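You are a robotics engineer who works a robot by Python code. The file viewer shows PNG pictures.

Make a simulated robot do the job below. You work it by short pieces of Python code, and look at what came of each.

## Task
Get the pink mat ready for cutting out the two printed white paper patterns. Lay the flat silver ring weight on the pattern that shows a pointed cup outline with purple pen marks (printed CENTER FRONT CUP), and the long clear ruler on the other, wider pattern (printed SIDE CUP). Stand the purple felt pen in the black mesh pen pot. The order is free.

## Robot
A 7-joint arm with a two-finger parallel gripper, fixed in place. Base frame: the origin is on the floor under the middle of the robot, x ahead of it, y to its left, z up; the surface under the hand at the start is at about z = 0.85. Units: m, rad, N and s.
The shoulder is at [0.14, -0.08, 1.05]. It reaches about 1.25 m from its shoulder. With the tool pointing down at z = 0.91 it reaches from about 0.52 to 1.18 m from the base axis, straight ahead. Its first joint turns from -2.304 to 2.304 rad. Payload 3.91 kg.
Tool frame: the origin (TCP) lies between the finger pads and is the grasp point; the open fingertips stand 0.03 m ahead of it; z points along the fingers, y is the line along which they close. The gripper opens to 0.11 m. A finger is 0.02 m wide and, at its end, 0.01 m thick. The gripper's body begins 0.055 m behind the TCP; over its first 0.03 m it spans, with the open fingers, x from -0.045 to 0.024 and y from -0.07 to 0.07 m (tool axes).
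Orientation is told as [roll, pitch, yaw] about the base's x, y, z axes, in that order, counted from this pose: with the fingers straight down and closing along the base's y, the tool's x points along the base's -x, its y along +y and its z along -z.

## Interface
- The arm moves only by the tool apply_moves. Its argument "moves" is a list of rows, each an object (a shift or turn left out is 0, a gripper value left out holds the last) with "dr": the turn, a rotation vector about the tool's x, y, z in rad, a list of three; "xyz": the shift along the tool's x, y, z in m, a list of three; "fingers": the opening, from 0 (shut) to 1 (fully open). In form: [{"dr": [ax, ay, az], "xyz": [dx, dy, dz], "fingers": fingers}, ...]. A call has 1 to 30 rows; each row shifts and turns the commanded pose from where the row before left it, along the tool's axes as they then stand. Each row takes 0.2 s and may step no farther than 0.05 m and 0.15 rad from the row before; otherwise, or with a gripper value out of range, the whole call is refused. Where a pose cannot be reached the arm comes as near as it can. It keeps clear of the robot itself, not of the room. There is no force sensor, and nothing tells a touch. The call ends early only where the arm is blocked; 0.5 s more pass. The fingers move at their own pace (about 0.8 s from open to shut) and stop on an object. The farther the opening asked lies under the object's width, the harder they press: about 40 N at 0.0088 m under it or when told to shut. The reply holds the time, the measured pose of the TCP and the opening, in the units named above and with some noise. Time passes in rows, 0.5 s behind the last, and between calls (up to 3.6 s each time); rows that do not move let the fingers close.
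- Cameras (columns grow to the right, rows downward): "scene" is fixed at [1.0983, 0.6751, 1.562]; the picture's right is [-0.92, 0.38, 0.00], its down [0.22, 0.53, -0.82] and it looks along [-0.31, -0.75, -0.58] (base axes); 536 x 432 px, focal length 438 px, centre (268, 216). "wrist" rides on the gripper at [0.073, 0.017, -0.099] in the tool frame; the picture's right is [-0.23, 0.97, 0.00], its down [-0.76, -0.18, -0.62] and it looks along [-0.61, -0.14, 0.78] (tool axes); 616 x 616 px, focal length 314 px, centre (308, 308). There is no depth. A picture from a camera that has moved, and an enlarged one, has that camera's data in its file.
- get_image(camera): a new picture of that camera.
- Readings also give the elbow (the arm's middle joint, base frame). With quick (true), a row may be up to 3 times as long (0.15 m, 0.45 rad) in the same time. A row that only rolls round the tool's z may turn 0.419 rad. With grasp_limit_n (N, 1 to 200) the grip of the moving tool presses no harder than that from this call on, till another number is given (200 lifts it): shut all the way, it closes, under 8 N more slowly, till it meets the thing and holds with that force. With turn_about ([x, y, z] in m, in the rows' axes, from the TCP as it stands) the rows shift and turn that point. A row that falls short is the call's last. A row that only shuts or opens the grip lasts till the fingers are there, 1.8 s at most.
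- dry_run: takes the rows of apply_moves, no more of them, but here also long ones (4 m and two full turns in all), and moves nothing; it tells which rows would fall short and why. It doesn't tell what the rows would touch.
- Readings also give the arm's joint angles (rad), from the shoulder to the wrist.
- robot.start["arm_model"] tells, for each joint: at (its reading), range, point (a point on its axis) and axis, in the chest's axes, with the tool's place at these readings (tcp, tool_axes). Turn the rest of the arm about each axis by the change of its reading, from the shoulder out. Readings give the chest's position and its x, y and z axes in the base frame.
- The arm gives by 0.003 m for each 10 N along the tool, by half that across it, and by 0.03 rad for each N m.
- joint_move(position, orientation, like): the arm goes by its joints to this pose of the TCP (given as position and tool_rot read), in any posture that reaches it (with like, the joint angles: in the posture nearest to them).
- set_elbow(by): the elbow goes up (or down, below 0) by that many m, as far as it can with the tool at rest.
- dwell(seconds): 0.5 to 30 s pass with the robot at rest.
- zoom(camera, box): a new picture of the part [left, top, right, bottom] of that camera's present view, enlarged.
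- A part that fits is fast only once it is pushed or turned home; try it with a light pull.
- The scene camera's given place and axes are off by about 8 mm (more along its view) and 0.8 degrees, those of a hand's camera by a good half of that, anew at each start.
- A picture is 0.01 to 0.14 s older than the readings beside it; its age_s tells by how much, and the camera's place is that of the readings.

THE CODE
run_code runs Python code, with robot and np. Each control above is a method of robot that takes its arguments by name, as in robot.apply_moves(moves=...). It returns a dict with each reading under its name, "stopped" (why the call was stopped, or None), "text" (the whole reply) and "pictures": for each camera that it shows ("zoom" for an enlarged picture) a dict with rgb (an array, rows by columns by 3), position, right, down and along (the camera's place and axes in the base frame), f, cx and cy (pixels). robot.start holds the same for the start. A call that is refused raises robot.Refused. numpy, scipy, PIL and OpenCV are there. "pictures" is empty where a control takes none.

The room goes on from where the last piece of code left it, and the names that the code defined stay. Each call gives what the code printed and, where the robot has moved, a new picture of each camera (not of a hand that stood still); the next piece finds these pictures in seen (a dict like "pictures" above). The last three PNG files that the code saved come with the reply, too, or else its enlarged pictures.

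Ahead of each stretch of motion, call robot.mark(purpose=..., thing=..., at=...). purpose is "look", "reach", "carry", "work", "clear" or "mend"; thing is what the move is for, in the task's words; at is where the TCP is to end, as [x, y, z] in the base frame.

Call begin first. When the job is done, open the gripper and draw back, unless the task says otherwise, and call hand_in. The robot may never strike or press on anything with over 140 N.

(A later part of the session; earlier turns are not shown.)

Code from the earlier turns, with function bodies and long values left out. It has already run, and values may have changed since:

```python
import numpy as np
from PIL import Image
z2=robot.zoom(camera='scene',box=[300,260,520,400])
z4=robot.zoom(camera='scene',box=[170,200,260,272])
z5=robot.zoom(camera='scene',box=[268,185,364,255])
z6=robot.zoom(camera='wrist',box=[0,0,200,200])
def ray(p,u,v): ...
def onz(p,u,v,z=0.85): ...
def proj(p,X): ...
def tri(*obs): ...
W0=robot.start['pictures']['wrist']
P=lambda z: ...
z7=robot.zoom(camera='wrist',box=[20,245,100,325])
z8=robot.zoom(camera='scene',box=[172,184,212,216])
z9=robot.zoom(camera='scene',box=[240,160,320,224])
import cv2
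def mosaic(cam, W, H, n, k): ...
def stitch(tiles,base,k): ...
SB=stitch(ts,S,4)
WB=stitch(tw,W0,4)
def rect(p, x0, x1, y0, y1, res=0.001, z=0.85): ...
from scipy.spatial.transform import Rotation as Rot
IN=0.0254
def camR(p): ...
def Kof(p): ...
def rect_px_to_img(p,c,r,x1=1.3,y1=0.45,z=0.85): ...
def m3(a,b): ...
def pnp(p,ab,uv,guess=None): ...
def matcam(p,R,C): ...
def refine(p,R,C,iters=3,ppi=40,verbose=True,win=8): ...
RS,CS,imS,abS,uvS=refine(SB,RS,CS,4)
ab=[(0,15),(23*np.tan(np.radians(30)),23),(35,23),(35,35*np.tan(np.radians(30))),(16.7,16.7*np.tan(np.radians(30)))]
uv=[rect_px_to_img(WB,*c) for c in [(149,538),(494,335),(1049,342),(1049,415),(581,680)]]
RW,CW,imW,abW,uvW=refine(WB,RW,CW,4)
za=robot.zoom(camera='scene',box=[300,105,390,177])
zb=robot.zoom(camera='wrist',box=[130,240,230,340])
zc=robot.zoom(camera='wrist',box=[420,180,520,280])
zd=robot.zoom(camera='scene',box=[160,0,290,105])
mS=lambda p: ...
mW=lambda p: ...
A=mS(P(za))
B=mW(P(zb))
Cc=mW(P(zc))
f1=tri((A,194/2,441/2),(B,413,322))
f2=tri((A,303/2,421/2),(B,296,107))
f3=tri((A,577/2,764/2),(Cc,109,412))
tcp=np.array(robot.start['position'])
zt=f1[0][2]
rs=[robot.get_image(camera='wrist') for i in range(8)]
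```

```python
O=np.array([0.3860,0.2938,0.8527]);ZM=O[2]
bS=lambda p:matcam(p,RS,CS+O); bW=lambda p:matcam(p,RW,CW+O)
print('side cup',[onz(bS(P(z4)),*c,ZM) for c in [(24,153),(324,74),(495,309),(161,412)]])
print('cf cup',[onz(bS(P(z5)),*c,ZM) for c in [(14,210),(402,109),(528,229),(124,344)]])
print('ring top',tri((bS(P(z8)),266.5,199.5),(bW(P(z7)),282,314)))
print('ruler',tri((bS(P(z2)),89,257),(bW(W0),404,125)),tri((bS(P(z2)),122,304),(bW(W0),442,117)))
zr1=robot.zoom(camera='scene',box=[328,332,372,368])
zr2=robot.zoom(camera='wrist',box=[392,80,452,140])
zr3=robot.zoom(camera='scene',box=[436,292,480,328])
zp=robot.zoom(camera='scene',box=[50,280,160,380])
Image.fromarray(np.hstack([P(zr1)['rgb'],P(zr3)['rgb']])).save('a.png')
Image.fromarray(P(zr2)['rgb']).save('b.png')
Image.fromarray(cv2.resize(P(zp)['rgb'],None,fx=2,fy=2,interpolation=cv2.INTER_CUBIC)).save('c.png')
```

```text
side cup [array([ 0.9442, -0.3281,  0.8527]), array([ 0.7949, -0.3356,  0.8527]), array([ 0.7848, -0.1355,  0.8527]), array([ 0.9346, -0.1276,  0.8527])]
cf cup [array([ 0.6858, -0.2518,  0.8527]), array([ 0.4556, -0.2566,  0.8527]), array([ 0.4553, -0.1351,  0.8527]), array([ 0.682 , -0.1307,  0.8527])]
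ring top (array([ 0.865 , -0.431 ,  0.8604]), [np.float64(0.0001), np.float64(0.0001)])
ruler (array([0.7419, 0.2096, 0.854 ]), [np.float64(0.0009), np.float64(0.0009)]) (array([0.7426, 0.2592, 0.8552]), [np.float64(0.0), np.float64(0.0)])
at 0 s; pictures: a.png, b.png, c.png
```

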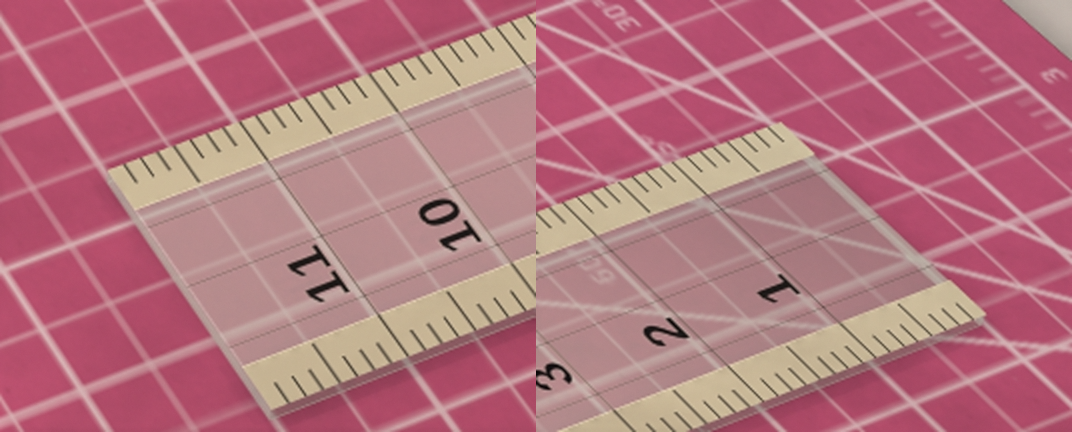

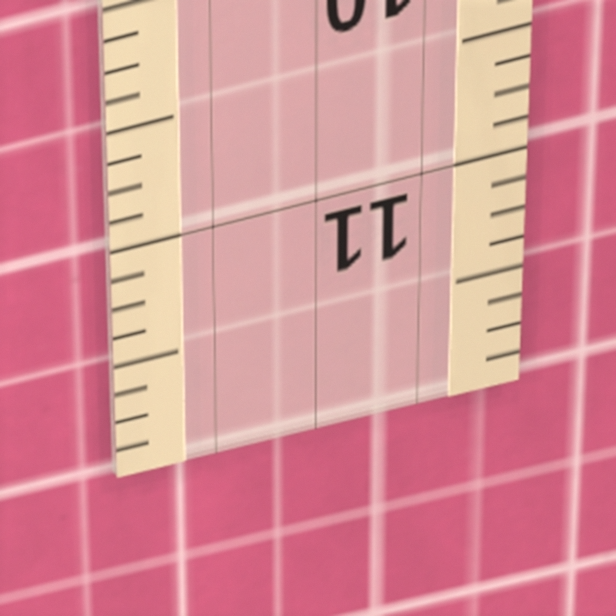

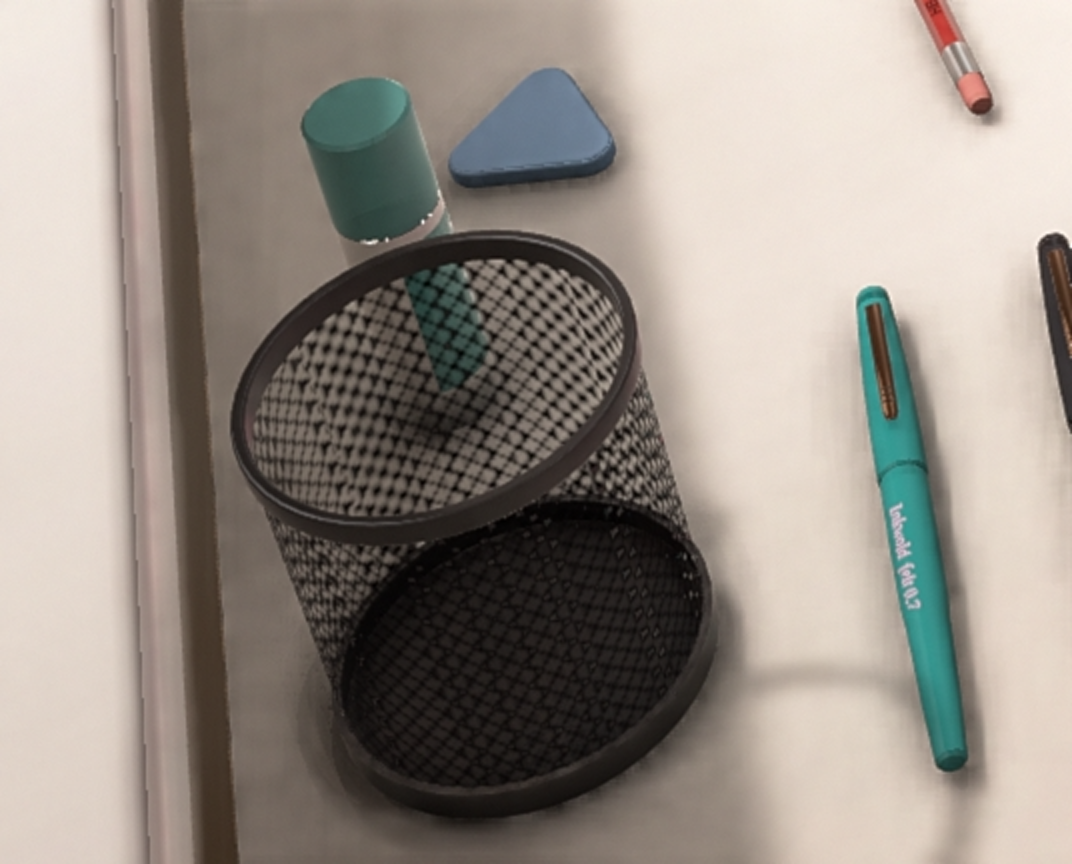

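```python
r1=tri((bS(P(zr1)),108,172),(bW(P(zr2)),118,477));r2=tri((bS(P(zr1)),270,409),(bW(P(zr2)),518,379))
print(r1,r2)
zt=(r1[0][2]+r2[0][2])/2
print(onz(bS(P(zr3)),782-536,123,zt),onz(bS(P(zr3)),986-536,314,zt))
def circ(pts):
    pts=np.array(pts)[:,:2];A=np.c_[2*pts,np.ones(len(pts))];s=np.linalg.lstsq(A,(pts**2).sum(1),rcond=None)[0]
    return s[:2],np.sqrt(s[2]+s[0]**2+s[1]**2)
q=bS(P(zp))
top=[(232,425),(262,345),(340,272),(420,240),(500,230),(580,248),(628,298),(637,340),(600,425),(520,487),(380,527),(280,505)]
bot=[(470,816),(560,797),(650,745),(705,675),(400,805),(355,770)]
print('bottom',circ([onz(q,u/2,v/2,0.850) for u,v in bot]))
for z in(0.93,0.94,0.95,0.955,0.96): print(z,circ([onz(q,u/2,v/2,z) for u,v in top]))
q=bS(P(z9))
for z in (ZM+0.005,ZM+0.006): print('pen',onz(q,172,263,z),onz(q,491,189,z),onz(q,330,215,z),onz(q,333,236,z))
print('pen tip tri',tri((q,172,263),(bW(P(z6)),21,489)))
print('pins',onz(q,229,210,ZM+0.002),onz(q,198,205,ZM+0.002),onz(q,264,174,ZM+0.003))
q=bS(P(z8));print('ring',circ([onz(q,u,v,0.8604) for u,v in[(141,215),(280,136),(391,195),(240,268),(180,160),(350,245)]]))
q=bS(SB)
print('sill base',[onz(q,u*4/3,v*4/3,0.85) for u,v in[(222,1290),(190,800),(162,350)]])
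for z in(0.92,0.95,0.98,1.0): print('sill top',z,[onz(q,u*4/3,v*4/3,z) for u,v in[(175,1290),(160,700),(143,290)]])
zq=robot.zoom(camera='scene',box=[262,175,318,220])
Image.fromarray(cv2.resize(P(zq)['rgb'],None,fx=2,fy=2,interpolation=cv2.INTER_CUBIC)).save('a.png')
zs=robot.zoom(camera='scene',box=[0,0,268,216])
Image.fromarray(cv2.resize(P(zs)['rgb'],None,fx=2,fy=2,interpolation=cv2.INTER_CUBIC)).save('b.png')
zs2=robot.zoom(camera='scene',box=[0,216,268,432])
Image.fromarray(cv2.resize(P(zs2)['rgb'],None,fx=2,fy=2,interpolation=cv2.INTER_CUBIC)).save('c.png')
```

```text
(array([0.7425, 0.2091, 0.8555]), [np.float64(0.0), np.float64(0.0)]) (array([0.7425, 0.2596, 0.8557]), [np.float64(0.0001), np.float64(0.0001)])
[0.4376 0.2091 0.8556] [0.4377 0.2595 0.8556]
bottom (array([1.171 , 0.0458]), np.float64(0.04198508868703021))
0.93 (array([1.1721, 0.0318]), np.float64(0.0419714640504785))
0.94 (array([1.1709, 0.042 ]), np.float64(0.041308547187666945))
0.95 (array([1.1696, 0.0522]), np.float64(0.040645630324859724))
0.955 (array([1.169 , 0.0573]), np.float64(0.040314171893479016))
0.96 (array([1.1684, 0.0624]), np.float64(0.03998271346207076))
pen [ 0.6604 -0.3468  0.8577] [ 0.4983 -0.3476  0.8577] [ 0.5774 -0.3561  0.8577] [ 0.5841 -0.3391  0.8577]
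pen [ 0.6611 -0.3453  0.8587] [ 0.4991 -0.3461  0.8587] [ 0.5782 -0.3547  0.8587] [ 0.5848 -0.3376  0.8587]
pen tip tri (array([ 0.6594, -0.3488,  0.8561]), [np.float64(0.0002), np.float64(0.0002)])
pins [ 0.6164 -0.383   0.8547] [ 0.6279 -0.3927  0.8547] [ 0.5887 -0.4048  0.8557]
ring (array([ 0.8652, -0.4306]), np.float64(0.02773299105407825))
sill base [array([1.2338, 0.1819, 0.85  ]), array([ 1.2337, -0.2678,  0.85  ]), array([ 1.2316, -1.3186,  0.85  ])]
sill top 0.92 [array([1.2418, 0.2213, 0.92  ]), array([ 1.2374, -0.3162,  0.92  ]), array([ 1.2375, -1.3751,  0.92  ])]
sill top 0.95 [array([1.2348, 0.2426, 0.95  ]), array([ 1.2307, -0.2698,  0.95  ]), array([ 1.2307, -1.2793,  0.95  ])]
sill top 0.98 [array([1.2279, 0.2639, 0.98  ]), array([ 1.2239, -0.2235,  0.98  ]), array([ 1.224 , -1.1835,  0.98  ])]
sill top 1.0 [array([1.2232, 0.2781, 1.    ]), array([ 1.2194, -0.1925,  1.    ]), array([ 1.2195, -1.1197,  1.    ])]
at 0 s; pictures: a.png, b.png, c.png
```

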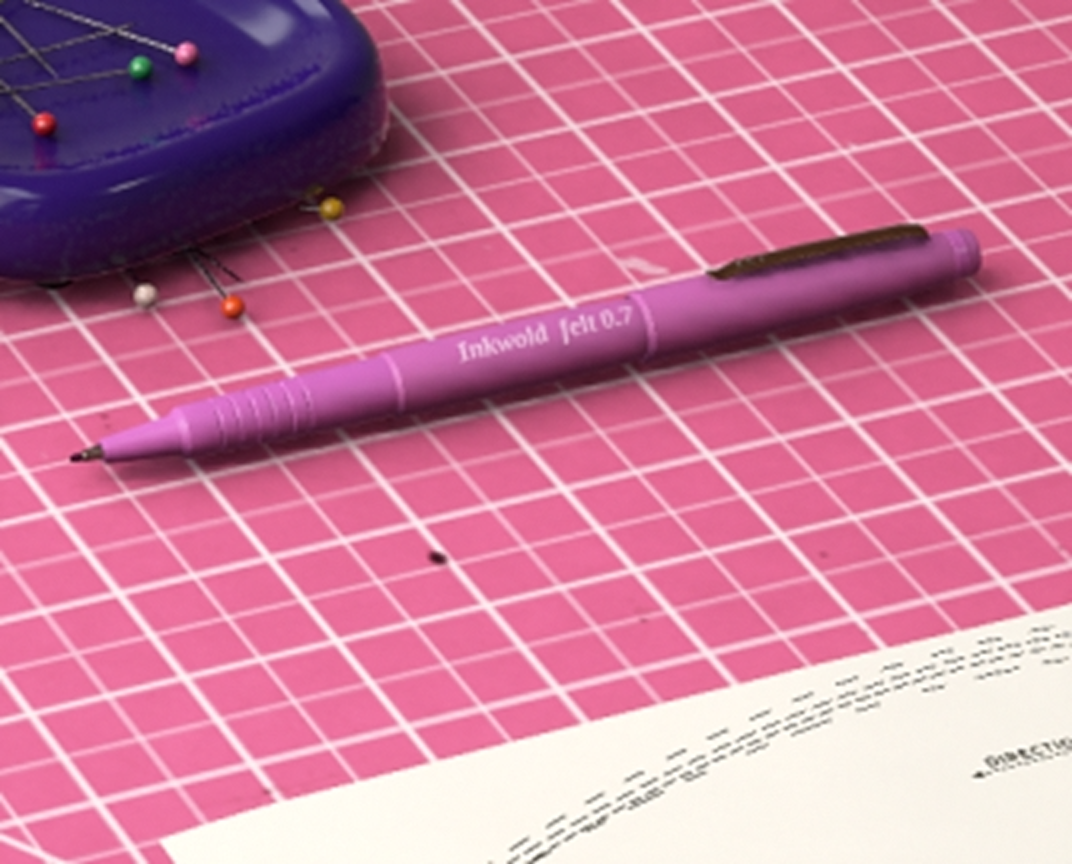

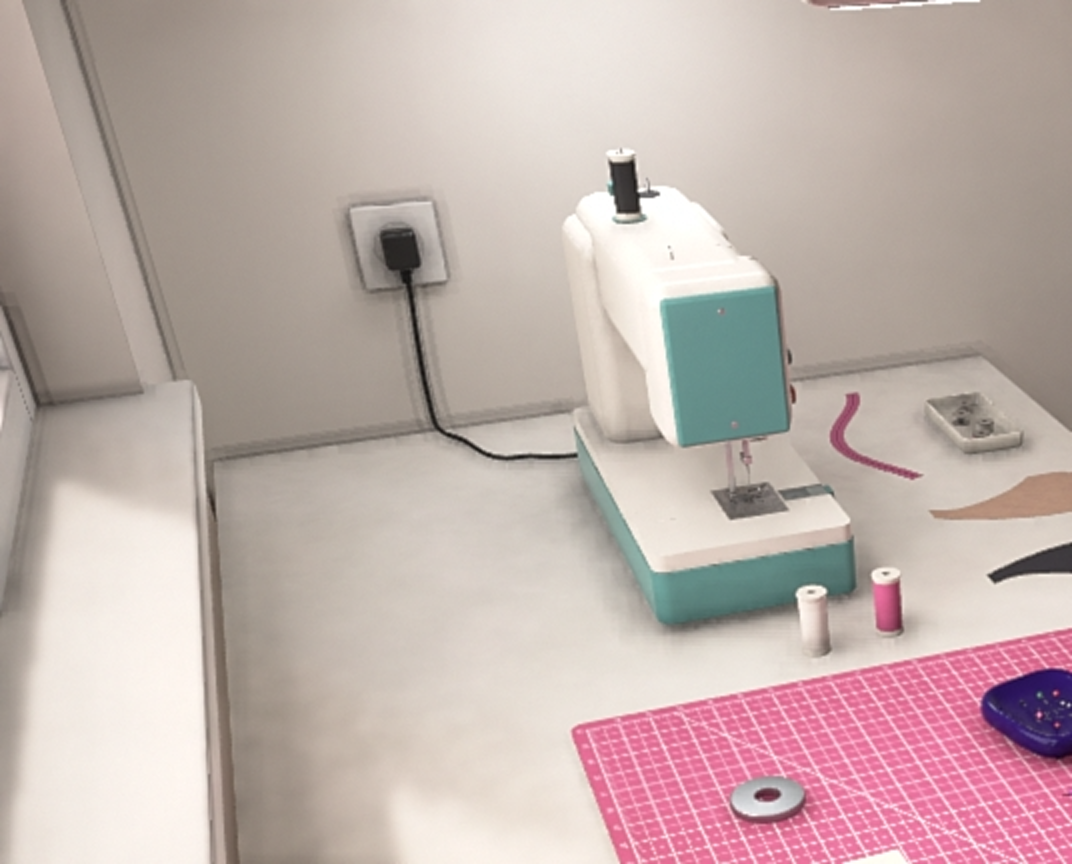

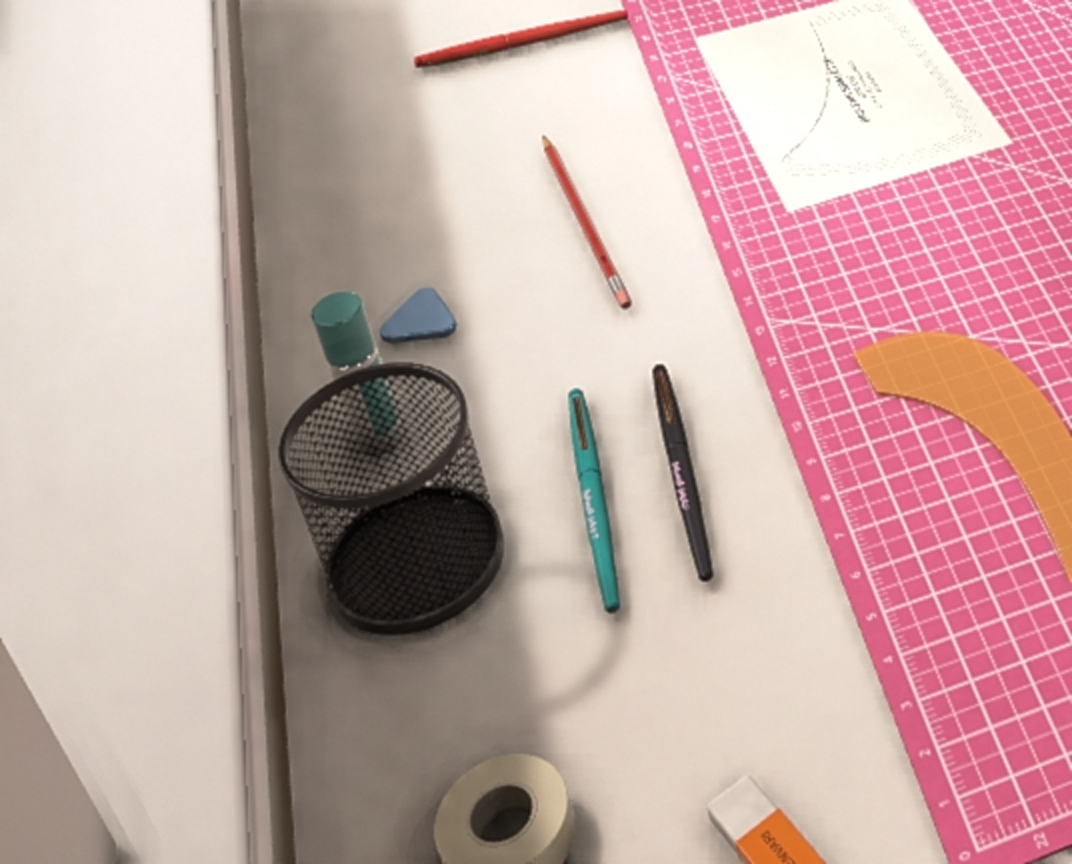

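```python
from scipy.spatial.transform import Slerp
R0=np.diag([-1.,1,-1])
def RR(roll=0,pitch=0,yaw=0): return Rot.from_euler('xyz',[roll,pitch,yaw]).as_matrix()@R0
cmd={'p':np.array(robot.start['position'],float),'R':RR(*robot.start['tool_rot'])}
# hand-eye from the start
Rt0=RR(*robot.start['tool_rot']);HE_C=Rt0.T@(CW+O-tcp);HE_R=RW@Rt0
print('hand-eye',HE_C)
def bez(ctrl,n=400):
    ctrl=np.array(ctrl,float);t=np.linspace(0,1,n)[:,None];pts=[c[None]+0*t for c in ctrl]
    while len(pts)>1: pts=[(1-t)*a+t*b for a,b in zip(pts[:-1],pts[1:])]
    return pts[0]
def smooth(x): x=np.clip(x,0,1);return x*x*(3-2*x)
def plan(ctrl,R1,p0=None,Ra=None,rwin=(0,1),f=None,fwin=(0,1),vmax=0.047,wmax=0.14,acc=0.016,v0=0.008,v1=0.006):
    """poses along a Bezier curve with eased speed; f=(from,to) opening in m"""
    p0=cmd['p'] if p0 is None else np.array(p0);Ra=cmd['R'] if Ra is None else Ra
    pts=bez([p0]+list(ctrl),1500);ds=np.linalg.norm(np.diff(pts,axis=0),axis=1);s=np.r_[0,np.cumsum(ds)];L=s[-1]
    rv=Rot.from_matrix(Ra.T@R1).as_rotvec();ang=np.linalg.norm(rv)
    def rf(x):
        x=np.clip((x-rwin[0])/(rwin[1]-rwin[0]),0,1);return 0.5*x+0.5*smooth(x)
    dr=np.diff(rf(s/L))*ang
    sm=(s[1:]+s[:-1])/2
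    v=np.minimum.reduce([np.full_like(sm,vmax),np.sqrt(v0**2+2*acc*sm),np.sqrt(v1**2+2*acc*0.7*(L-sm))])
    T=np.r_[0,np.cumsum(np.maximum(ds/v,dr/wmax))];n=int(np.ceil(T[-1]))
    out=[]
    for k in range(1,n+1):
        sk=np.interp(T[-1]*k/n,T,s);p=np.array([np.interp(sk,s,pts[:,i]) for i in range(3)])
        R=Ra@Rot.from_rotvec(rv*rf(sk/L)).as_matrix()
        g=None if f is None else f[0]+(f[1]-f[0])*np.clip((sk/L-fwin[0])/(fwin[1]-fwin[0]),0,1)
        out.append((p,R,g))
    return out
def torows(poses,p=None,R=None):
    p=cmd['p'] if p is None else p;R=cmd['R'] if R is None else R;rows=[]
    for q,Q,g in poses:
        r={'xyz':[float(x) for x in R.T@(q-p)],'dr':[float(x) for x in Rot.from_matrix(R.T@Q).as_rotvec()]}
        if g is not None: r['fingers']=float(np.clip(g/0.11,0,1))
        rows.append(r);p,R=q,Q
    return rows
last={}
def go(poses,**kw):
    rows=torows(poses);assert len(rows)<=30,len(rows)
    r=robot.apply_moves(moves=rows,**kw)
    cmd['p'],cmd['R']=np.array(poses[-1][0]),poses[-1][1];last['r']=r
    print(len(rows),'rows; stopped',r['stopped'],'pos',r['position'],'cmd',cmd['p'],'rot',r['tool_rot'],'open',r['opening'],'q',r['joint angles'])
    return r
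ZT=ZM+0.03
yaw=np.radians(-87.2)
chain=[([0.590,0.2343,ZT],RR()),([0.7,0.1,ZT+0.1],RR(0,0,yaw/2)),([0.86,-0.232,ZT],RR(0,0,yaw)),([0.865,-0.431,ZT],RR(0,0,yaw)),([0.565,-0.197,ZT],RR()),([0.613,-0.347,ZT],RR()),([0.85,-0.15,1.08],RR(0,-0.7,0)),([1.17,0.046,1.09],RR(0,-1.45,0)),([1.18,0.046,0.975],RR(0,-1.35,0))]
print(robot.dry_run(moves=torows([(np.array(p),R,None) for p,R in chain]))['text'])
print(RR(0,-1.45,0))
```

```text
hand-eye [ 0.0641  0.0162 -0.0918]
every row is in reach
[[-0.1205  0.      0.9927]
 [ 0.      1.      0.    ]
 [-0.9927  0.     -0.1205]]
at 0 s; pictures: scene, wrist
```

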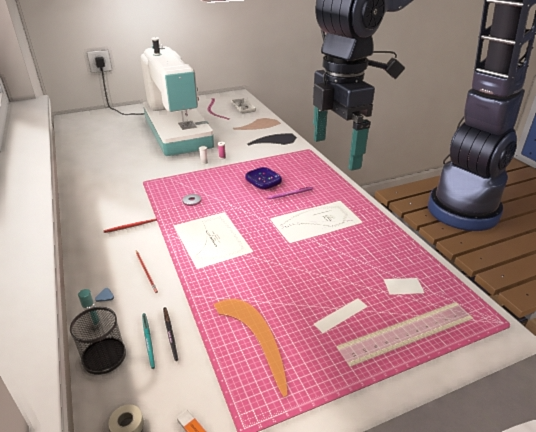

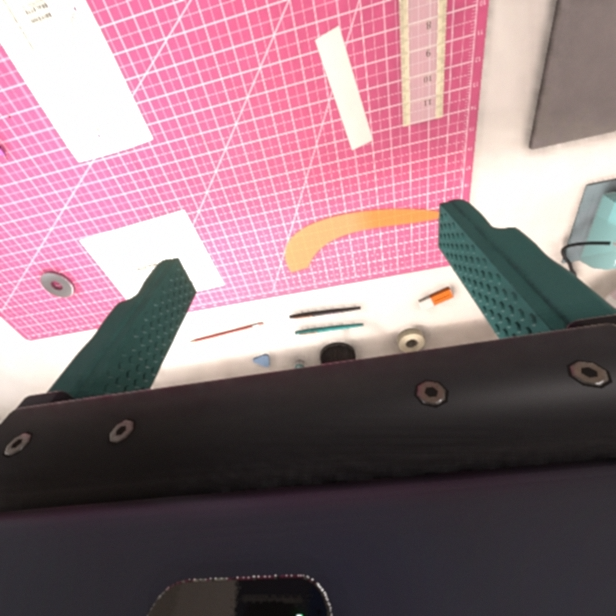

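```python
g=np.array([0.590,0.2343,ZT])
robot.mark(purpose='reach',thing='long clear ruler',at=[float(x) for x in g])
e=g+[0,0,0.028]
r=go(plan([cmd['p']+(e-cmd['p'])*[0.55,0.55,0.3],e+[0,0,0.12],e],RR(),f=(0.11,0.075),fwin=(0.1,0.8)))
def Rmeas(r): return RR(*r['tool_rot'])
def wristfit(r,p=None,ppi=40,iters=3,win=8):
    p=robot.get_image(camera='wrist')['pictures']['wrist'] if p is None else p
    Rt=Rmeas(r);C=np.array(r['position'])+Rt@HE_C-O;R=HE_R@Rt.T
    R,C,im,ab,uv=refine(p,R,C,iters,ppi=ppi,win=win)
    Rt2=R.T@HE_R;t=C+O-Rt2@HE_C
    print('tcp by grid',t,'minus reading',t-r['position'],'rot',Rot.from_matrix(Rt2@R0).as_euler('xyz'))
    return matcam(p,R,C+O),t,Rt2
q,t,Rt=wristfit(r)
```

```text
12 rows; stopped None pos [0.5893, 0.2349, 0.9107] cmd [0.59   0.2343 0.9107] rot [0.0, -0.001, -0.001] open 0.075 q [-0.515, 0.421, 0.11, 2.199, -0.091, 0.524, 0.695]
21 21 med err px 0.02 [ 0.1397 -0.0437  0.1499]
20 20 med err px 0.018 [ 0.1398 -0.0437  0.1499]
20 20 med err px 0.023 [ 0.1398 -0.0437  0.1499]
tcp by grid [0.59   0.2338 0.9109] minus reading [ 0.0007 -0.0011  0.0002] rot [-0.0002 -0.0008 -0.0008]
at 3 s; pictures: scene, wrist
```

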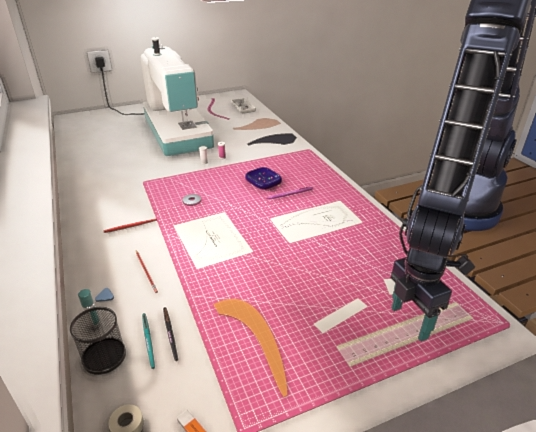

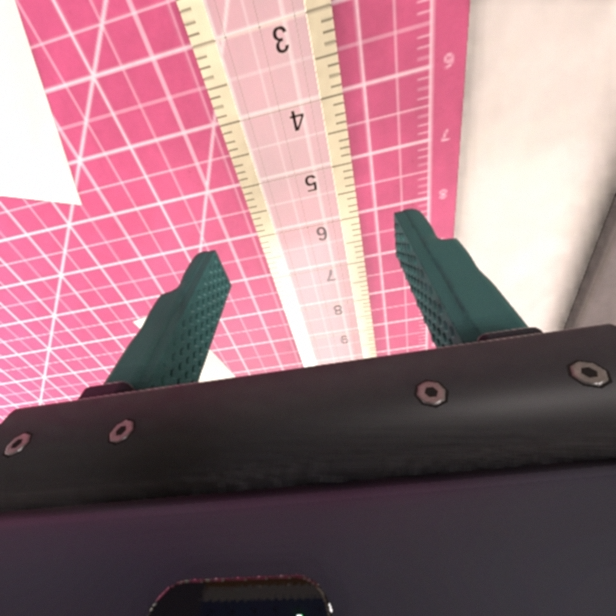

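```python
def line(p1,fr,R=None,g=None):
    p0=cmd['p'].copy();R=cmd['R'] if R is None else R
    return [(p0+(np.array(p1)-p0)*f,R,g) for f in fr]
def hold(g,n=1,p=None,R=None): return [((cmd['p'] if p is None else np.array(p)).copy(),cmd['R'] if R is None else R,g)]*n
gp=np.array([0.590,0.2346,ZT+0.0000])
r=go(line(gp,[0.4,0.8,1.0])+hold(0.0,1,gp),grasp_limit_n=20)
q,t,Rt=wristfit(r)
z=robot.zoom(camera='wrist',box=[200,170,420,390])
```

```text
4 rows; stopped None pos [0.5921, 0.2355, 0.8822] cmd [0.59   0.2346 0.8827] rot [0.0, 0.0, -0.001] open 0.0501 q [-0.524, 0.469, 0.101, 2.201, -0.099, 0.475, 0.702]
15 14 med err px 0.041 [ 0.1407 -0.0426  0.1225]
14 14 med err px 0.04 [ 0.1408 -0.0426  0.1225]
14 14 med err px 0.043 [ 0.1408 -0.0426  0.1225]
tcp by grid [0.5909 0.2349 0.8835] minus reading [-0.0012 -0.0006  0.0013] rot [ 0.0001  0.0001 -0.001 ]
at 5 s; pictures: scene, wrist, 069_zoom.png
```

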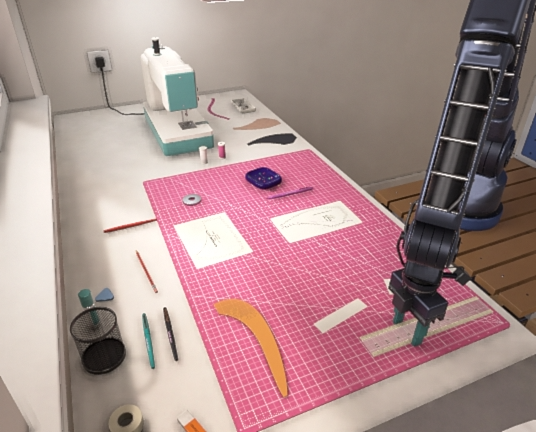

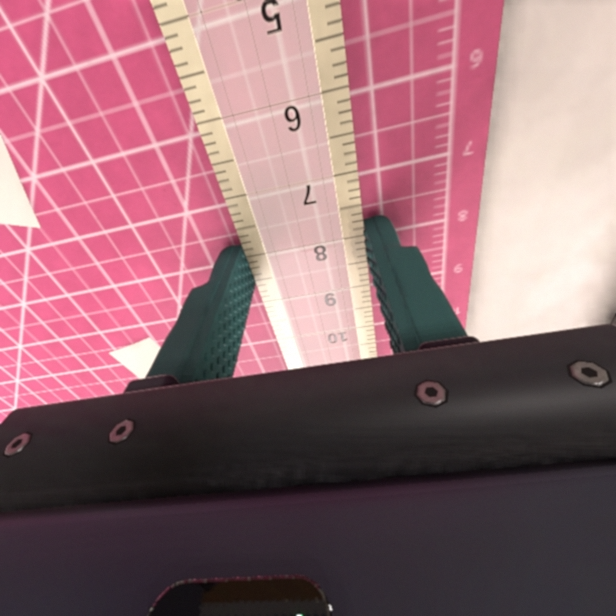

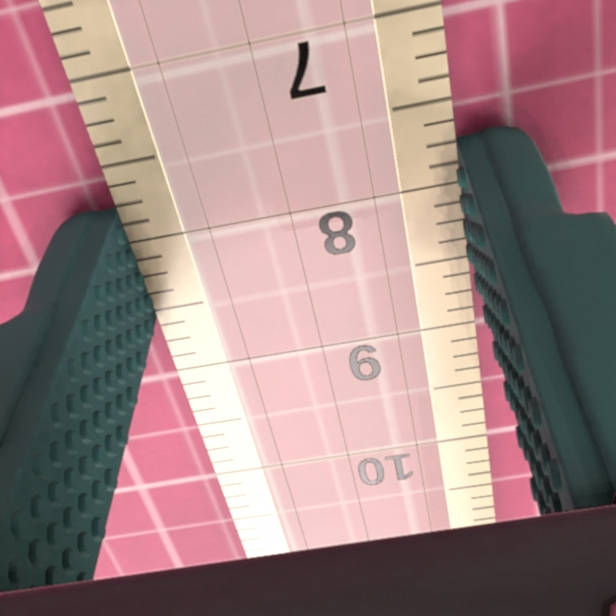

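```python
print(r['text'])
zz=robot.zoom(camera='scene',box=[350,270,510,399])
Image.fromarray(cv2.resize(P(zz)['rgb'],None,fx=2,fy=2,interpolation=cv2.INTER_CUBIC)).save('a.png')
z1_=robot.zoom(camera='scene',box=[352,325,396,361]);z2_=robot.zoom(camera='scene',box=[462,288,506,324])
Image.fromarray(np.hstack([P(z1_)['rgb'],P(z2_)['rgb']])).save('b.png')
z3_=robot.zoom(camera='scene',box=[385,300,445,350])
Image.fromarray(cv2.resize(P(z3_)['rgb'],None,fx=2,fy=2,interpolation=cv2.INTER_CUBIC)).save('c.png')
```

```text
time_s: 5.3
position: [0.5921, 0.2355, 0.8822]
tool_rot: [0.0, 0.0, -0.001]
opening: 0.0501
joint angles: [-0.524, 0.469, 0.101, 2.201, -0.099, 0.475, 0.702]
elbow: [0.3833, 0.0659, 1.5141]
joints allow a turn about the tool's z of: [3.491, -4.712]
chest position: [0.1407, -0.0003, 1.0498]
chest axes: [[1.0, 0.0, 0.0], [0.0, 1.0, 0.0], [0.0, 0.0, 1.0]]
at 5 s; pictures: a.png, b.png, c.png
```

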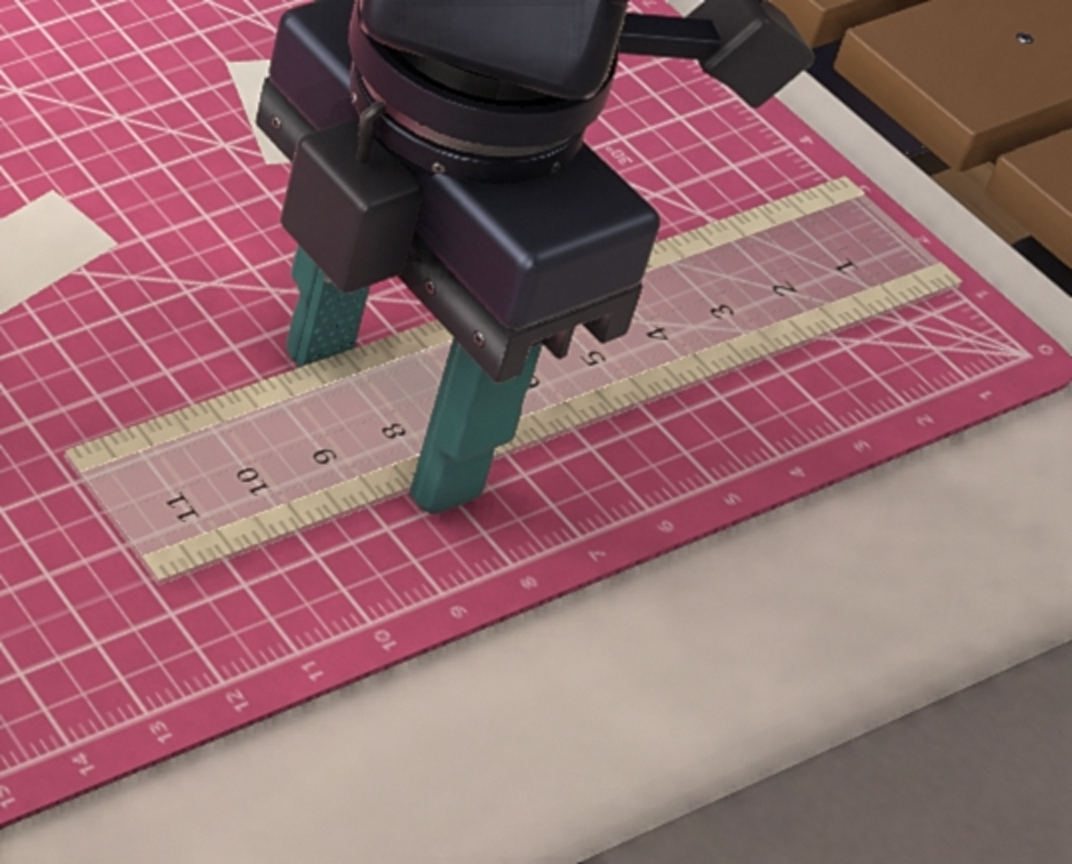

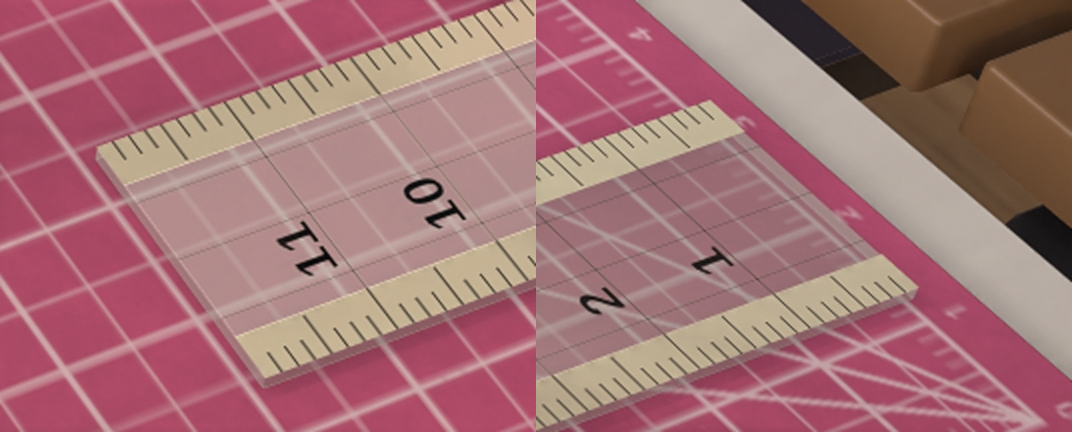

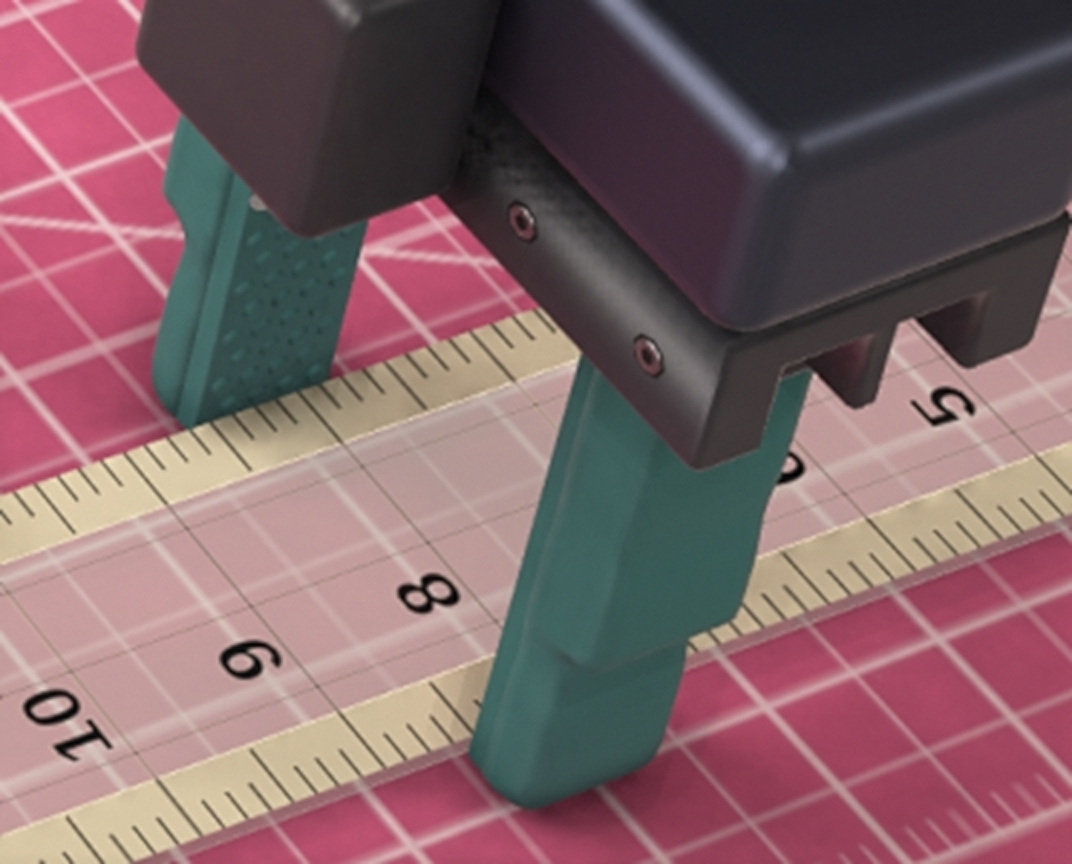

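```python
for zt in (0.8556,0.8566):
    a=bS(P(z1_));b=bS(P(z2_))
    print(zt,onz(a,97,149,zt),onz(a,263,378,zt),onz(b,711-536,100,zt),onz(b,918-536,287,zt))
print(r['pictures'].keys())
w1=robot.get_image(camera='wrist')['pictures']['wrist']
ims=[seen['wrist']['rgb'],w1['rgb']]
if 'wrist' in r['pictures']: ims=[r['pictures']['wrist']['rgb']]+ims
Image.fromarray(np.hstack([i[0:380,130:480] for i in ims])).save('a.png')
for i in ims[1:]:
    print(cv2.phaseCorrelate(ims[0][60:230,260:335,1].astype(np.float32),i[60:230,260:335,1].astype(np.float32)))
# ruler height from the two cameras: corner of the printed 8-inch line at the -y edge
wz=matcam(P(z),camR(q),q['position'])
print(tri((wz,128,243),(bS(P(z3_)),297/2,391/2)))
print(tri((wz,72,78),(bS(P(z3_)),452/2,340/2)))
```

```text
0.8556 [0.688  0.2083 0.8556] [0.689  0.2585 0.8556] [0.3829 0.2126 0.8556] [0.3839 0.2632 0.8556]
0.8566 [0.6886 0.2089 0.8566] [0.6896 0.2591 0.8566] [0.3839 0.2133 0.8566] [0.3849 0.2637 0.8566]
dict_keys([])
((0.5232384569867037, -0.038209422886609445), 0.9603968647144459)
(array([0.5863, 0.2093, 0.8557]), [np.float64(0.0001), np.float64(0.0001)])
(array([0.5615, 0.2089, 0.8527]), [np.float64(0.0006), np.float64(0.0006)])
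at 5 s; pictures: a.png
```

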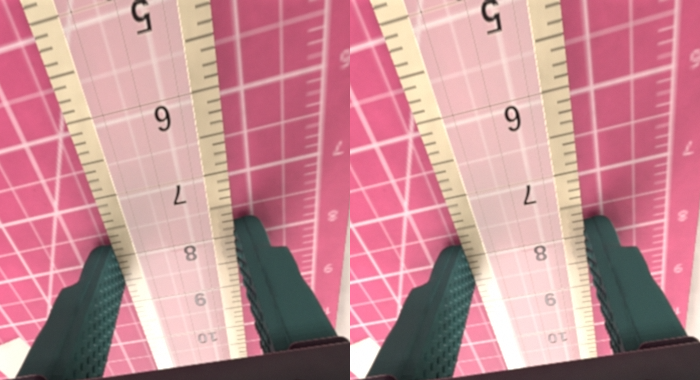

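```python
robot.mark(purpose='carry',thing='long clear ruler',at=[0.863,-0.287,float(ZT)])
r=go(line(cmd['p']+[0,0,0.025],[0.15,0.5,0.85,1.0]))
q,t,Rt=wristfit(r)
zz=robot.zoom(camera='scene',box=[350,260,510,389])
Image.fromarray(cv2.resize(P(zz)['rgb'],None,fx=2,fy=2,interpolation=cv2.INTER_CUBIC)).save('a.png')
```

```text
4 rows; stopped None pos [0.59, 0.2362, 0.9065] cmd [0.59   0.2346 0.9077] rot [0.0, 0.0, -0.001] open 0.0501 q [-0.518, 0.428, 0.108, 2.197, -0.091, 0.52, 0.695]
23 23 med err px 0.023 [ 0.1398 -0.0426  0.147 ]
16 16 med err px 0.019 [ 0.1398 -0.0426  0.147 ]
16 16 med err px 0.023 [ 0.1398 -0.0426  0.147 ]
tcp by grid [0.59   0.235  0.9079] minus reading [ 0.     -0.0012  0.0014] rot [ 0.0004 -0.0009 -0.0007]
at 7 s; pictures: scene, wrist, a.png
```

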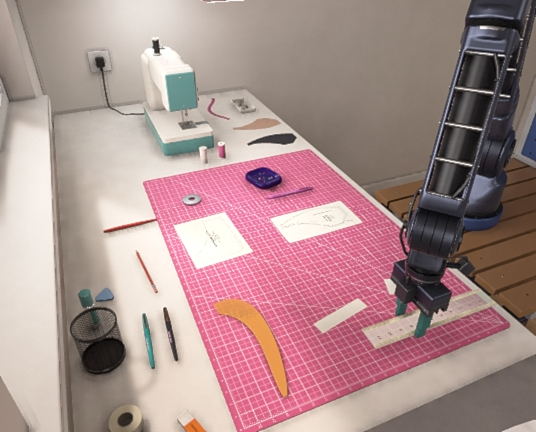

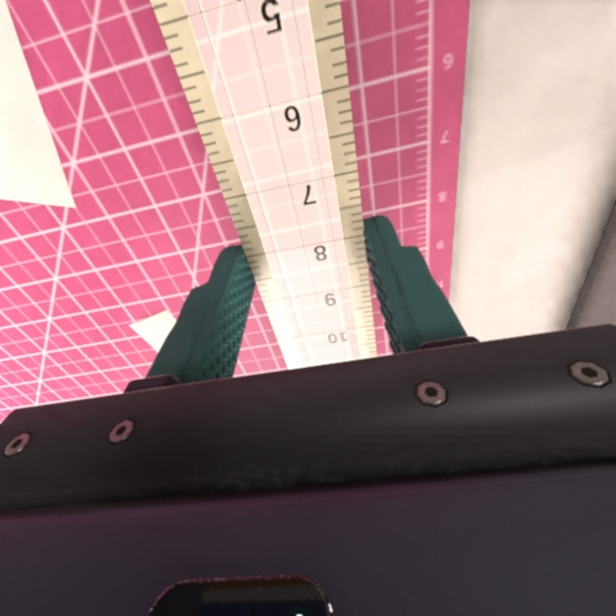

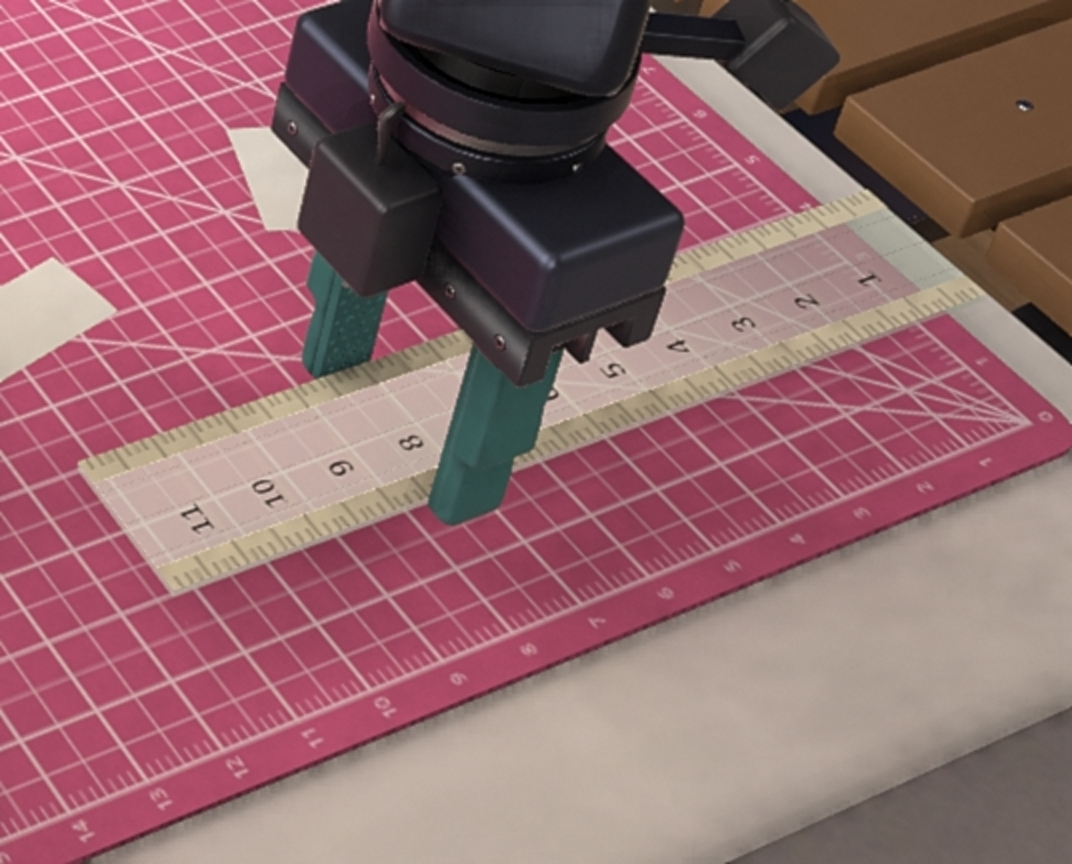

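```python
yaw=np.radians(-86.4)
cen=np.array([0.861,-0.2317,ZT]);off=np.array([-0.055,0.0008,0])
tp=cen-Rot.from_euler('z',yaw).apply(off);print(tp)
e=tp+[0,0,0.016]
r=go(plan([cmd['p']+[0.015,-0.03,0.055],e+[-0.015,0.03,0.07],e],RR(0,0,yaw),rwin=(0.03,0.93),vmax=0.04,wmax=0.11,acc=0.008,v0=0.006,v1=0.005))
q,t,Rt=wristfit(r)
zz=robot.zoom(camera='scene',box=[150,170,290,283])
Image.fromarray(cv2.resize(P(zz)['rgb'],None,fx=2,fy=2,interpolation=cv2.INTER_CUBIC)).save('a.png')
```

```text
[ 0.8637 -0.2866  0.8827]
22 rows; stopped None pos [0.8656, -0.2851, 0.8979] cmd [ 0.8637 -0.2866  0.8987] rot [-0.003, 0.001, -1.506] open 0.0501 q [0.068, 0.714, -0.291, 1.695, 0.272, 0.775, 1.018]
15 15 med err px 0.03 [ 0.4913 -0.5146  0.1378]
15 15 med err px 0.019 [ 0.4913 -0.5146  0.1377]
15 15 med err px 0.021 [ 0.4913 -0.5146  0.1378]
tcp by grid [ 0.8651 -0.2857  0.8986] minus reading [-0.0005 -0.0006  0.0007] rot [-0.0017  0.0016 -1.5052]
at 11 s; pictures: scene, wrist, a.png
```

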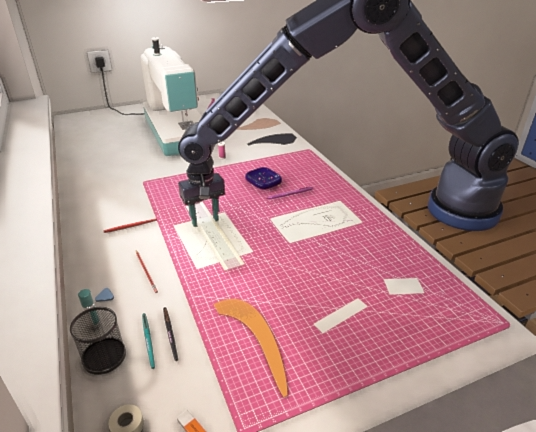

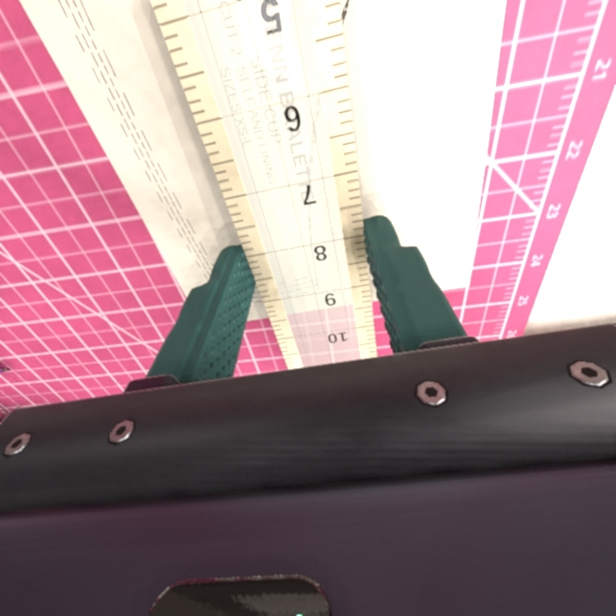

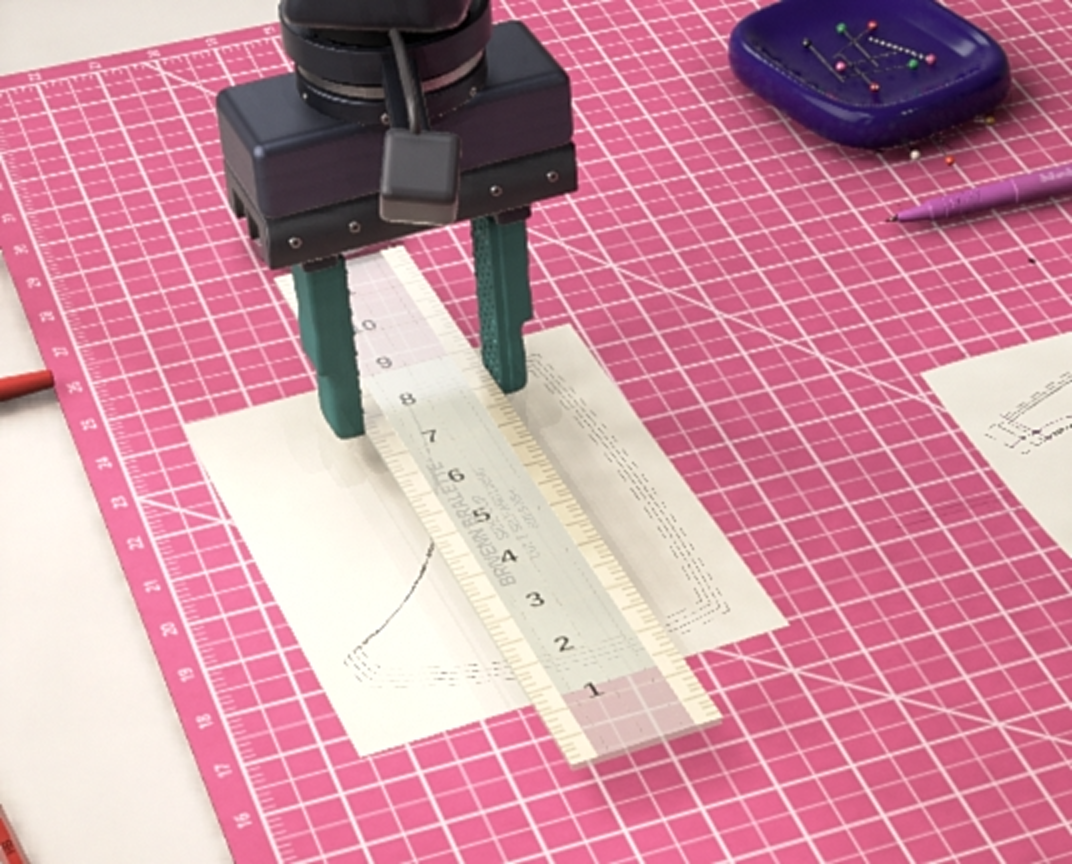

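```python
pl=np.array([tp[0]-0.001,tp[1],0.8841])
r=go(line(pl,[0.45,0.8,1.0,1.0]))
robot.mark(purpose='clear',thing='long clear ruler',at=[float(pl[0]),float(pl[1]),0.91])
r=go(hold(0.08))
robot.mark(purpose='reach',thing='flat silver ring weight',at=[0.865,-0.431,float(ZT+0.001)])
e=np.array([0.8645,-0.4315,ZT+0.025])
r=go(plan([cmd['p']+[0,0,0.055],e+[0,0.01,0.04],e],cmd['R']))
q,t,Rt=wristfit(r)
zz=robot.zoom(camera='scene',box=[150,170,290,283])
Image.fromarray(cv2.resize(P(zz)['rgb'],None,fx=2,fy=2,interpolation=cv2.INTER_CUBIC)).save('a.png')
```

```text
4 rows; stopped None pos [0.8642, -0.2862, 0.8839] cmd [ 0.8627 -0.2866  0.8841] rot [-0.001, 0.001, -1.506] open 0.0501 q [0.072, 0.73, -0.284, 1.7, 0.279, 0.752, 1.011]
1 rows; stopped None pos [0.8642, -0.2862, 0.884] cmd [ 0.8627 -0.2866  0.8841] rot [-0.001, 0.001, -1.506] open 0.0802 q [0.072, 0.73, -0.284, 1.7, 0.279, 0.752, 1.011]
7 rows; stopped None pos [0.8659, -0.4306, 0.9072] cmd [ 0.8645 -0.4315  0.9077] rot [-0.003, 0.001, -1.506] open 0.0802 q [0.253, 0.78, -0.297, 1.539, 0.274, 0.866, 0.855]
31 31 med err px 0.035 [ 0.4923 -0.6606  0.1467]
30 30 med err px 0.027 [ 0.4923 -0.6605  0.1467]
30 30 med err px 0.025 [ 0.4923 -0.6605  0.1467]
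tcp by grid [ 0.8662 -0.4316  0.9075] minus reading [ 0.0003 -0.001   0.0003] rot [-0.0013  0.0023 -1.505 ]
at 15 s; pictures: scene, wrist, a.png
```

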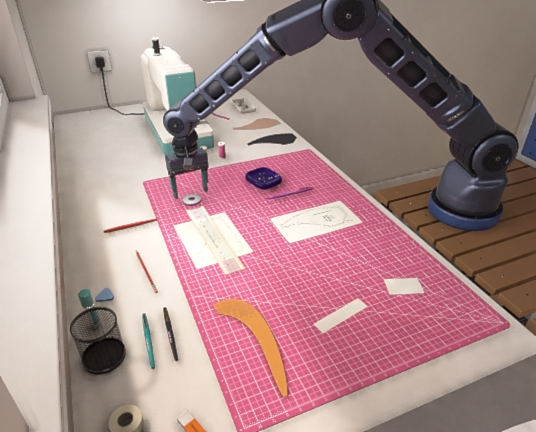

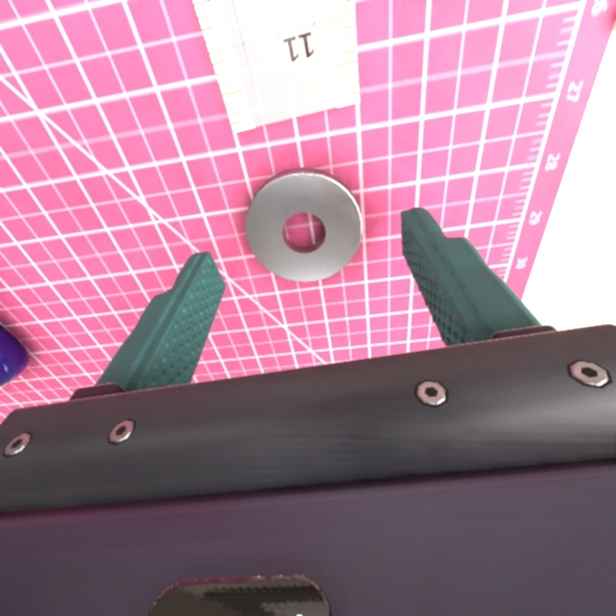

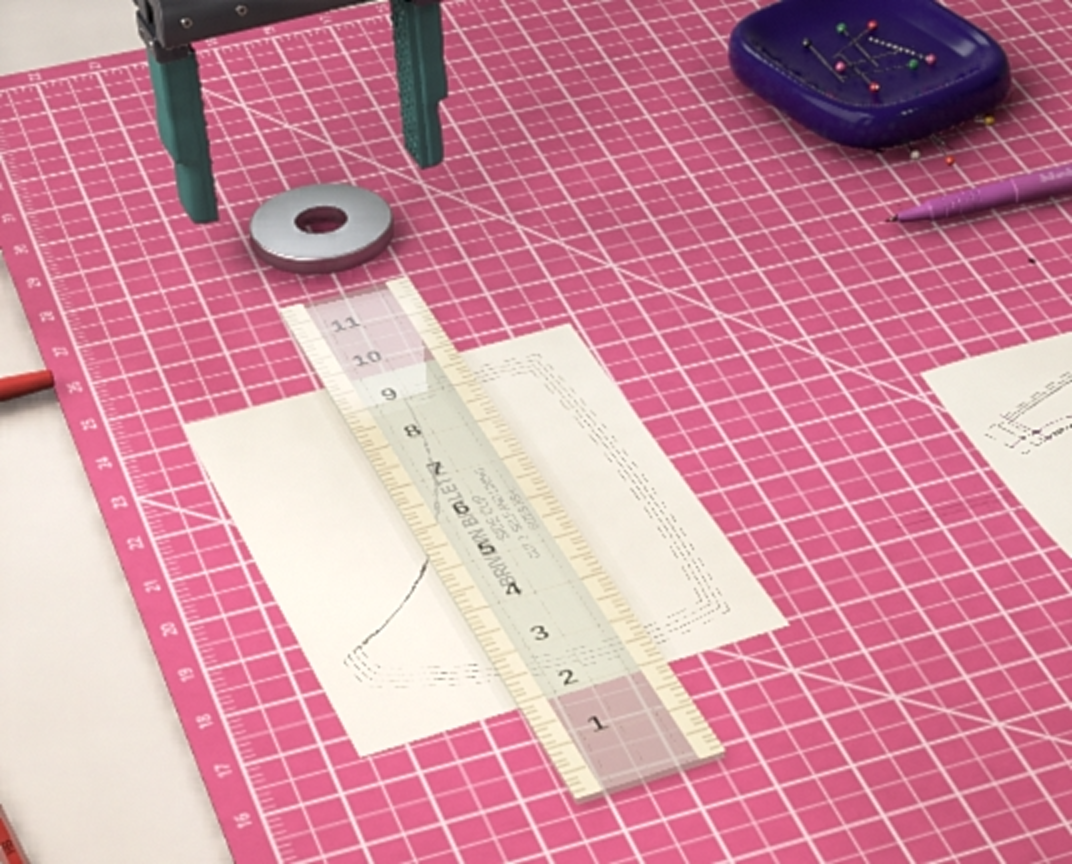

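```python
rc=onz(q,304,232,0.8604);print('ring by wrist',rc)
assert np.linalg.norm(rc[:2]-[0.865,-0.431])<0.003
d=t-cmd['p']
gp=np.array([0.865,-0.431,ZT+0.0013])-d
r=go(line(gp,[0.45,0.85,1.0,1.0])+hold(0.0,1,gp),grasp_limit_n=25)
q,t,Rt=wristfit(r)
z=robot.zoom(camera='wrist',box=[190,160,430,400])
```

```text
ring by wrist [ 0.8652 -0.4299  0.8604]
5 rows; stopped None pos [0.8644, -0.4302, 0.8842] cmd [ 0.8633 -0.4309  0.8842] rot [-0.003, 0.001, -1.506] open 0.0532 q [0.257, 0.803, -0.29, 1.548, 0.283, 0.833, 0.85]
22 22 med err px 0.036 [ 0.4909 -0.6598  0.1242]
22 22 med err px 0.022 [ 0.4909 -0.6599  0.1242]
22 22 med err px 0.022 [ 0.4909 -0.6599  0.1242]
tcp by grid [ 0.8649 -0.4309  0.885 ] minus reading [ 0.0005 -0.0007  0.0008] rot [-0.001   0.0021 -1.5047]
at 18 s; pictures: scene, wrist, 092_zoom.png
```

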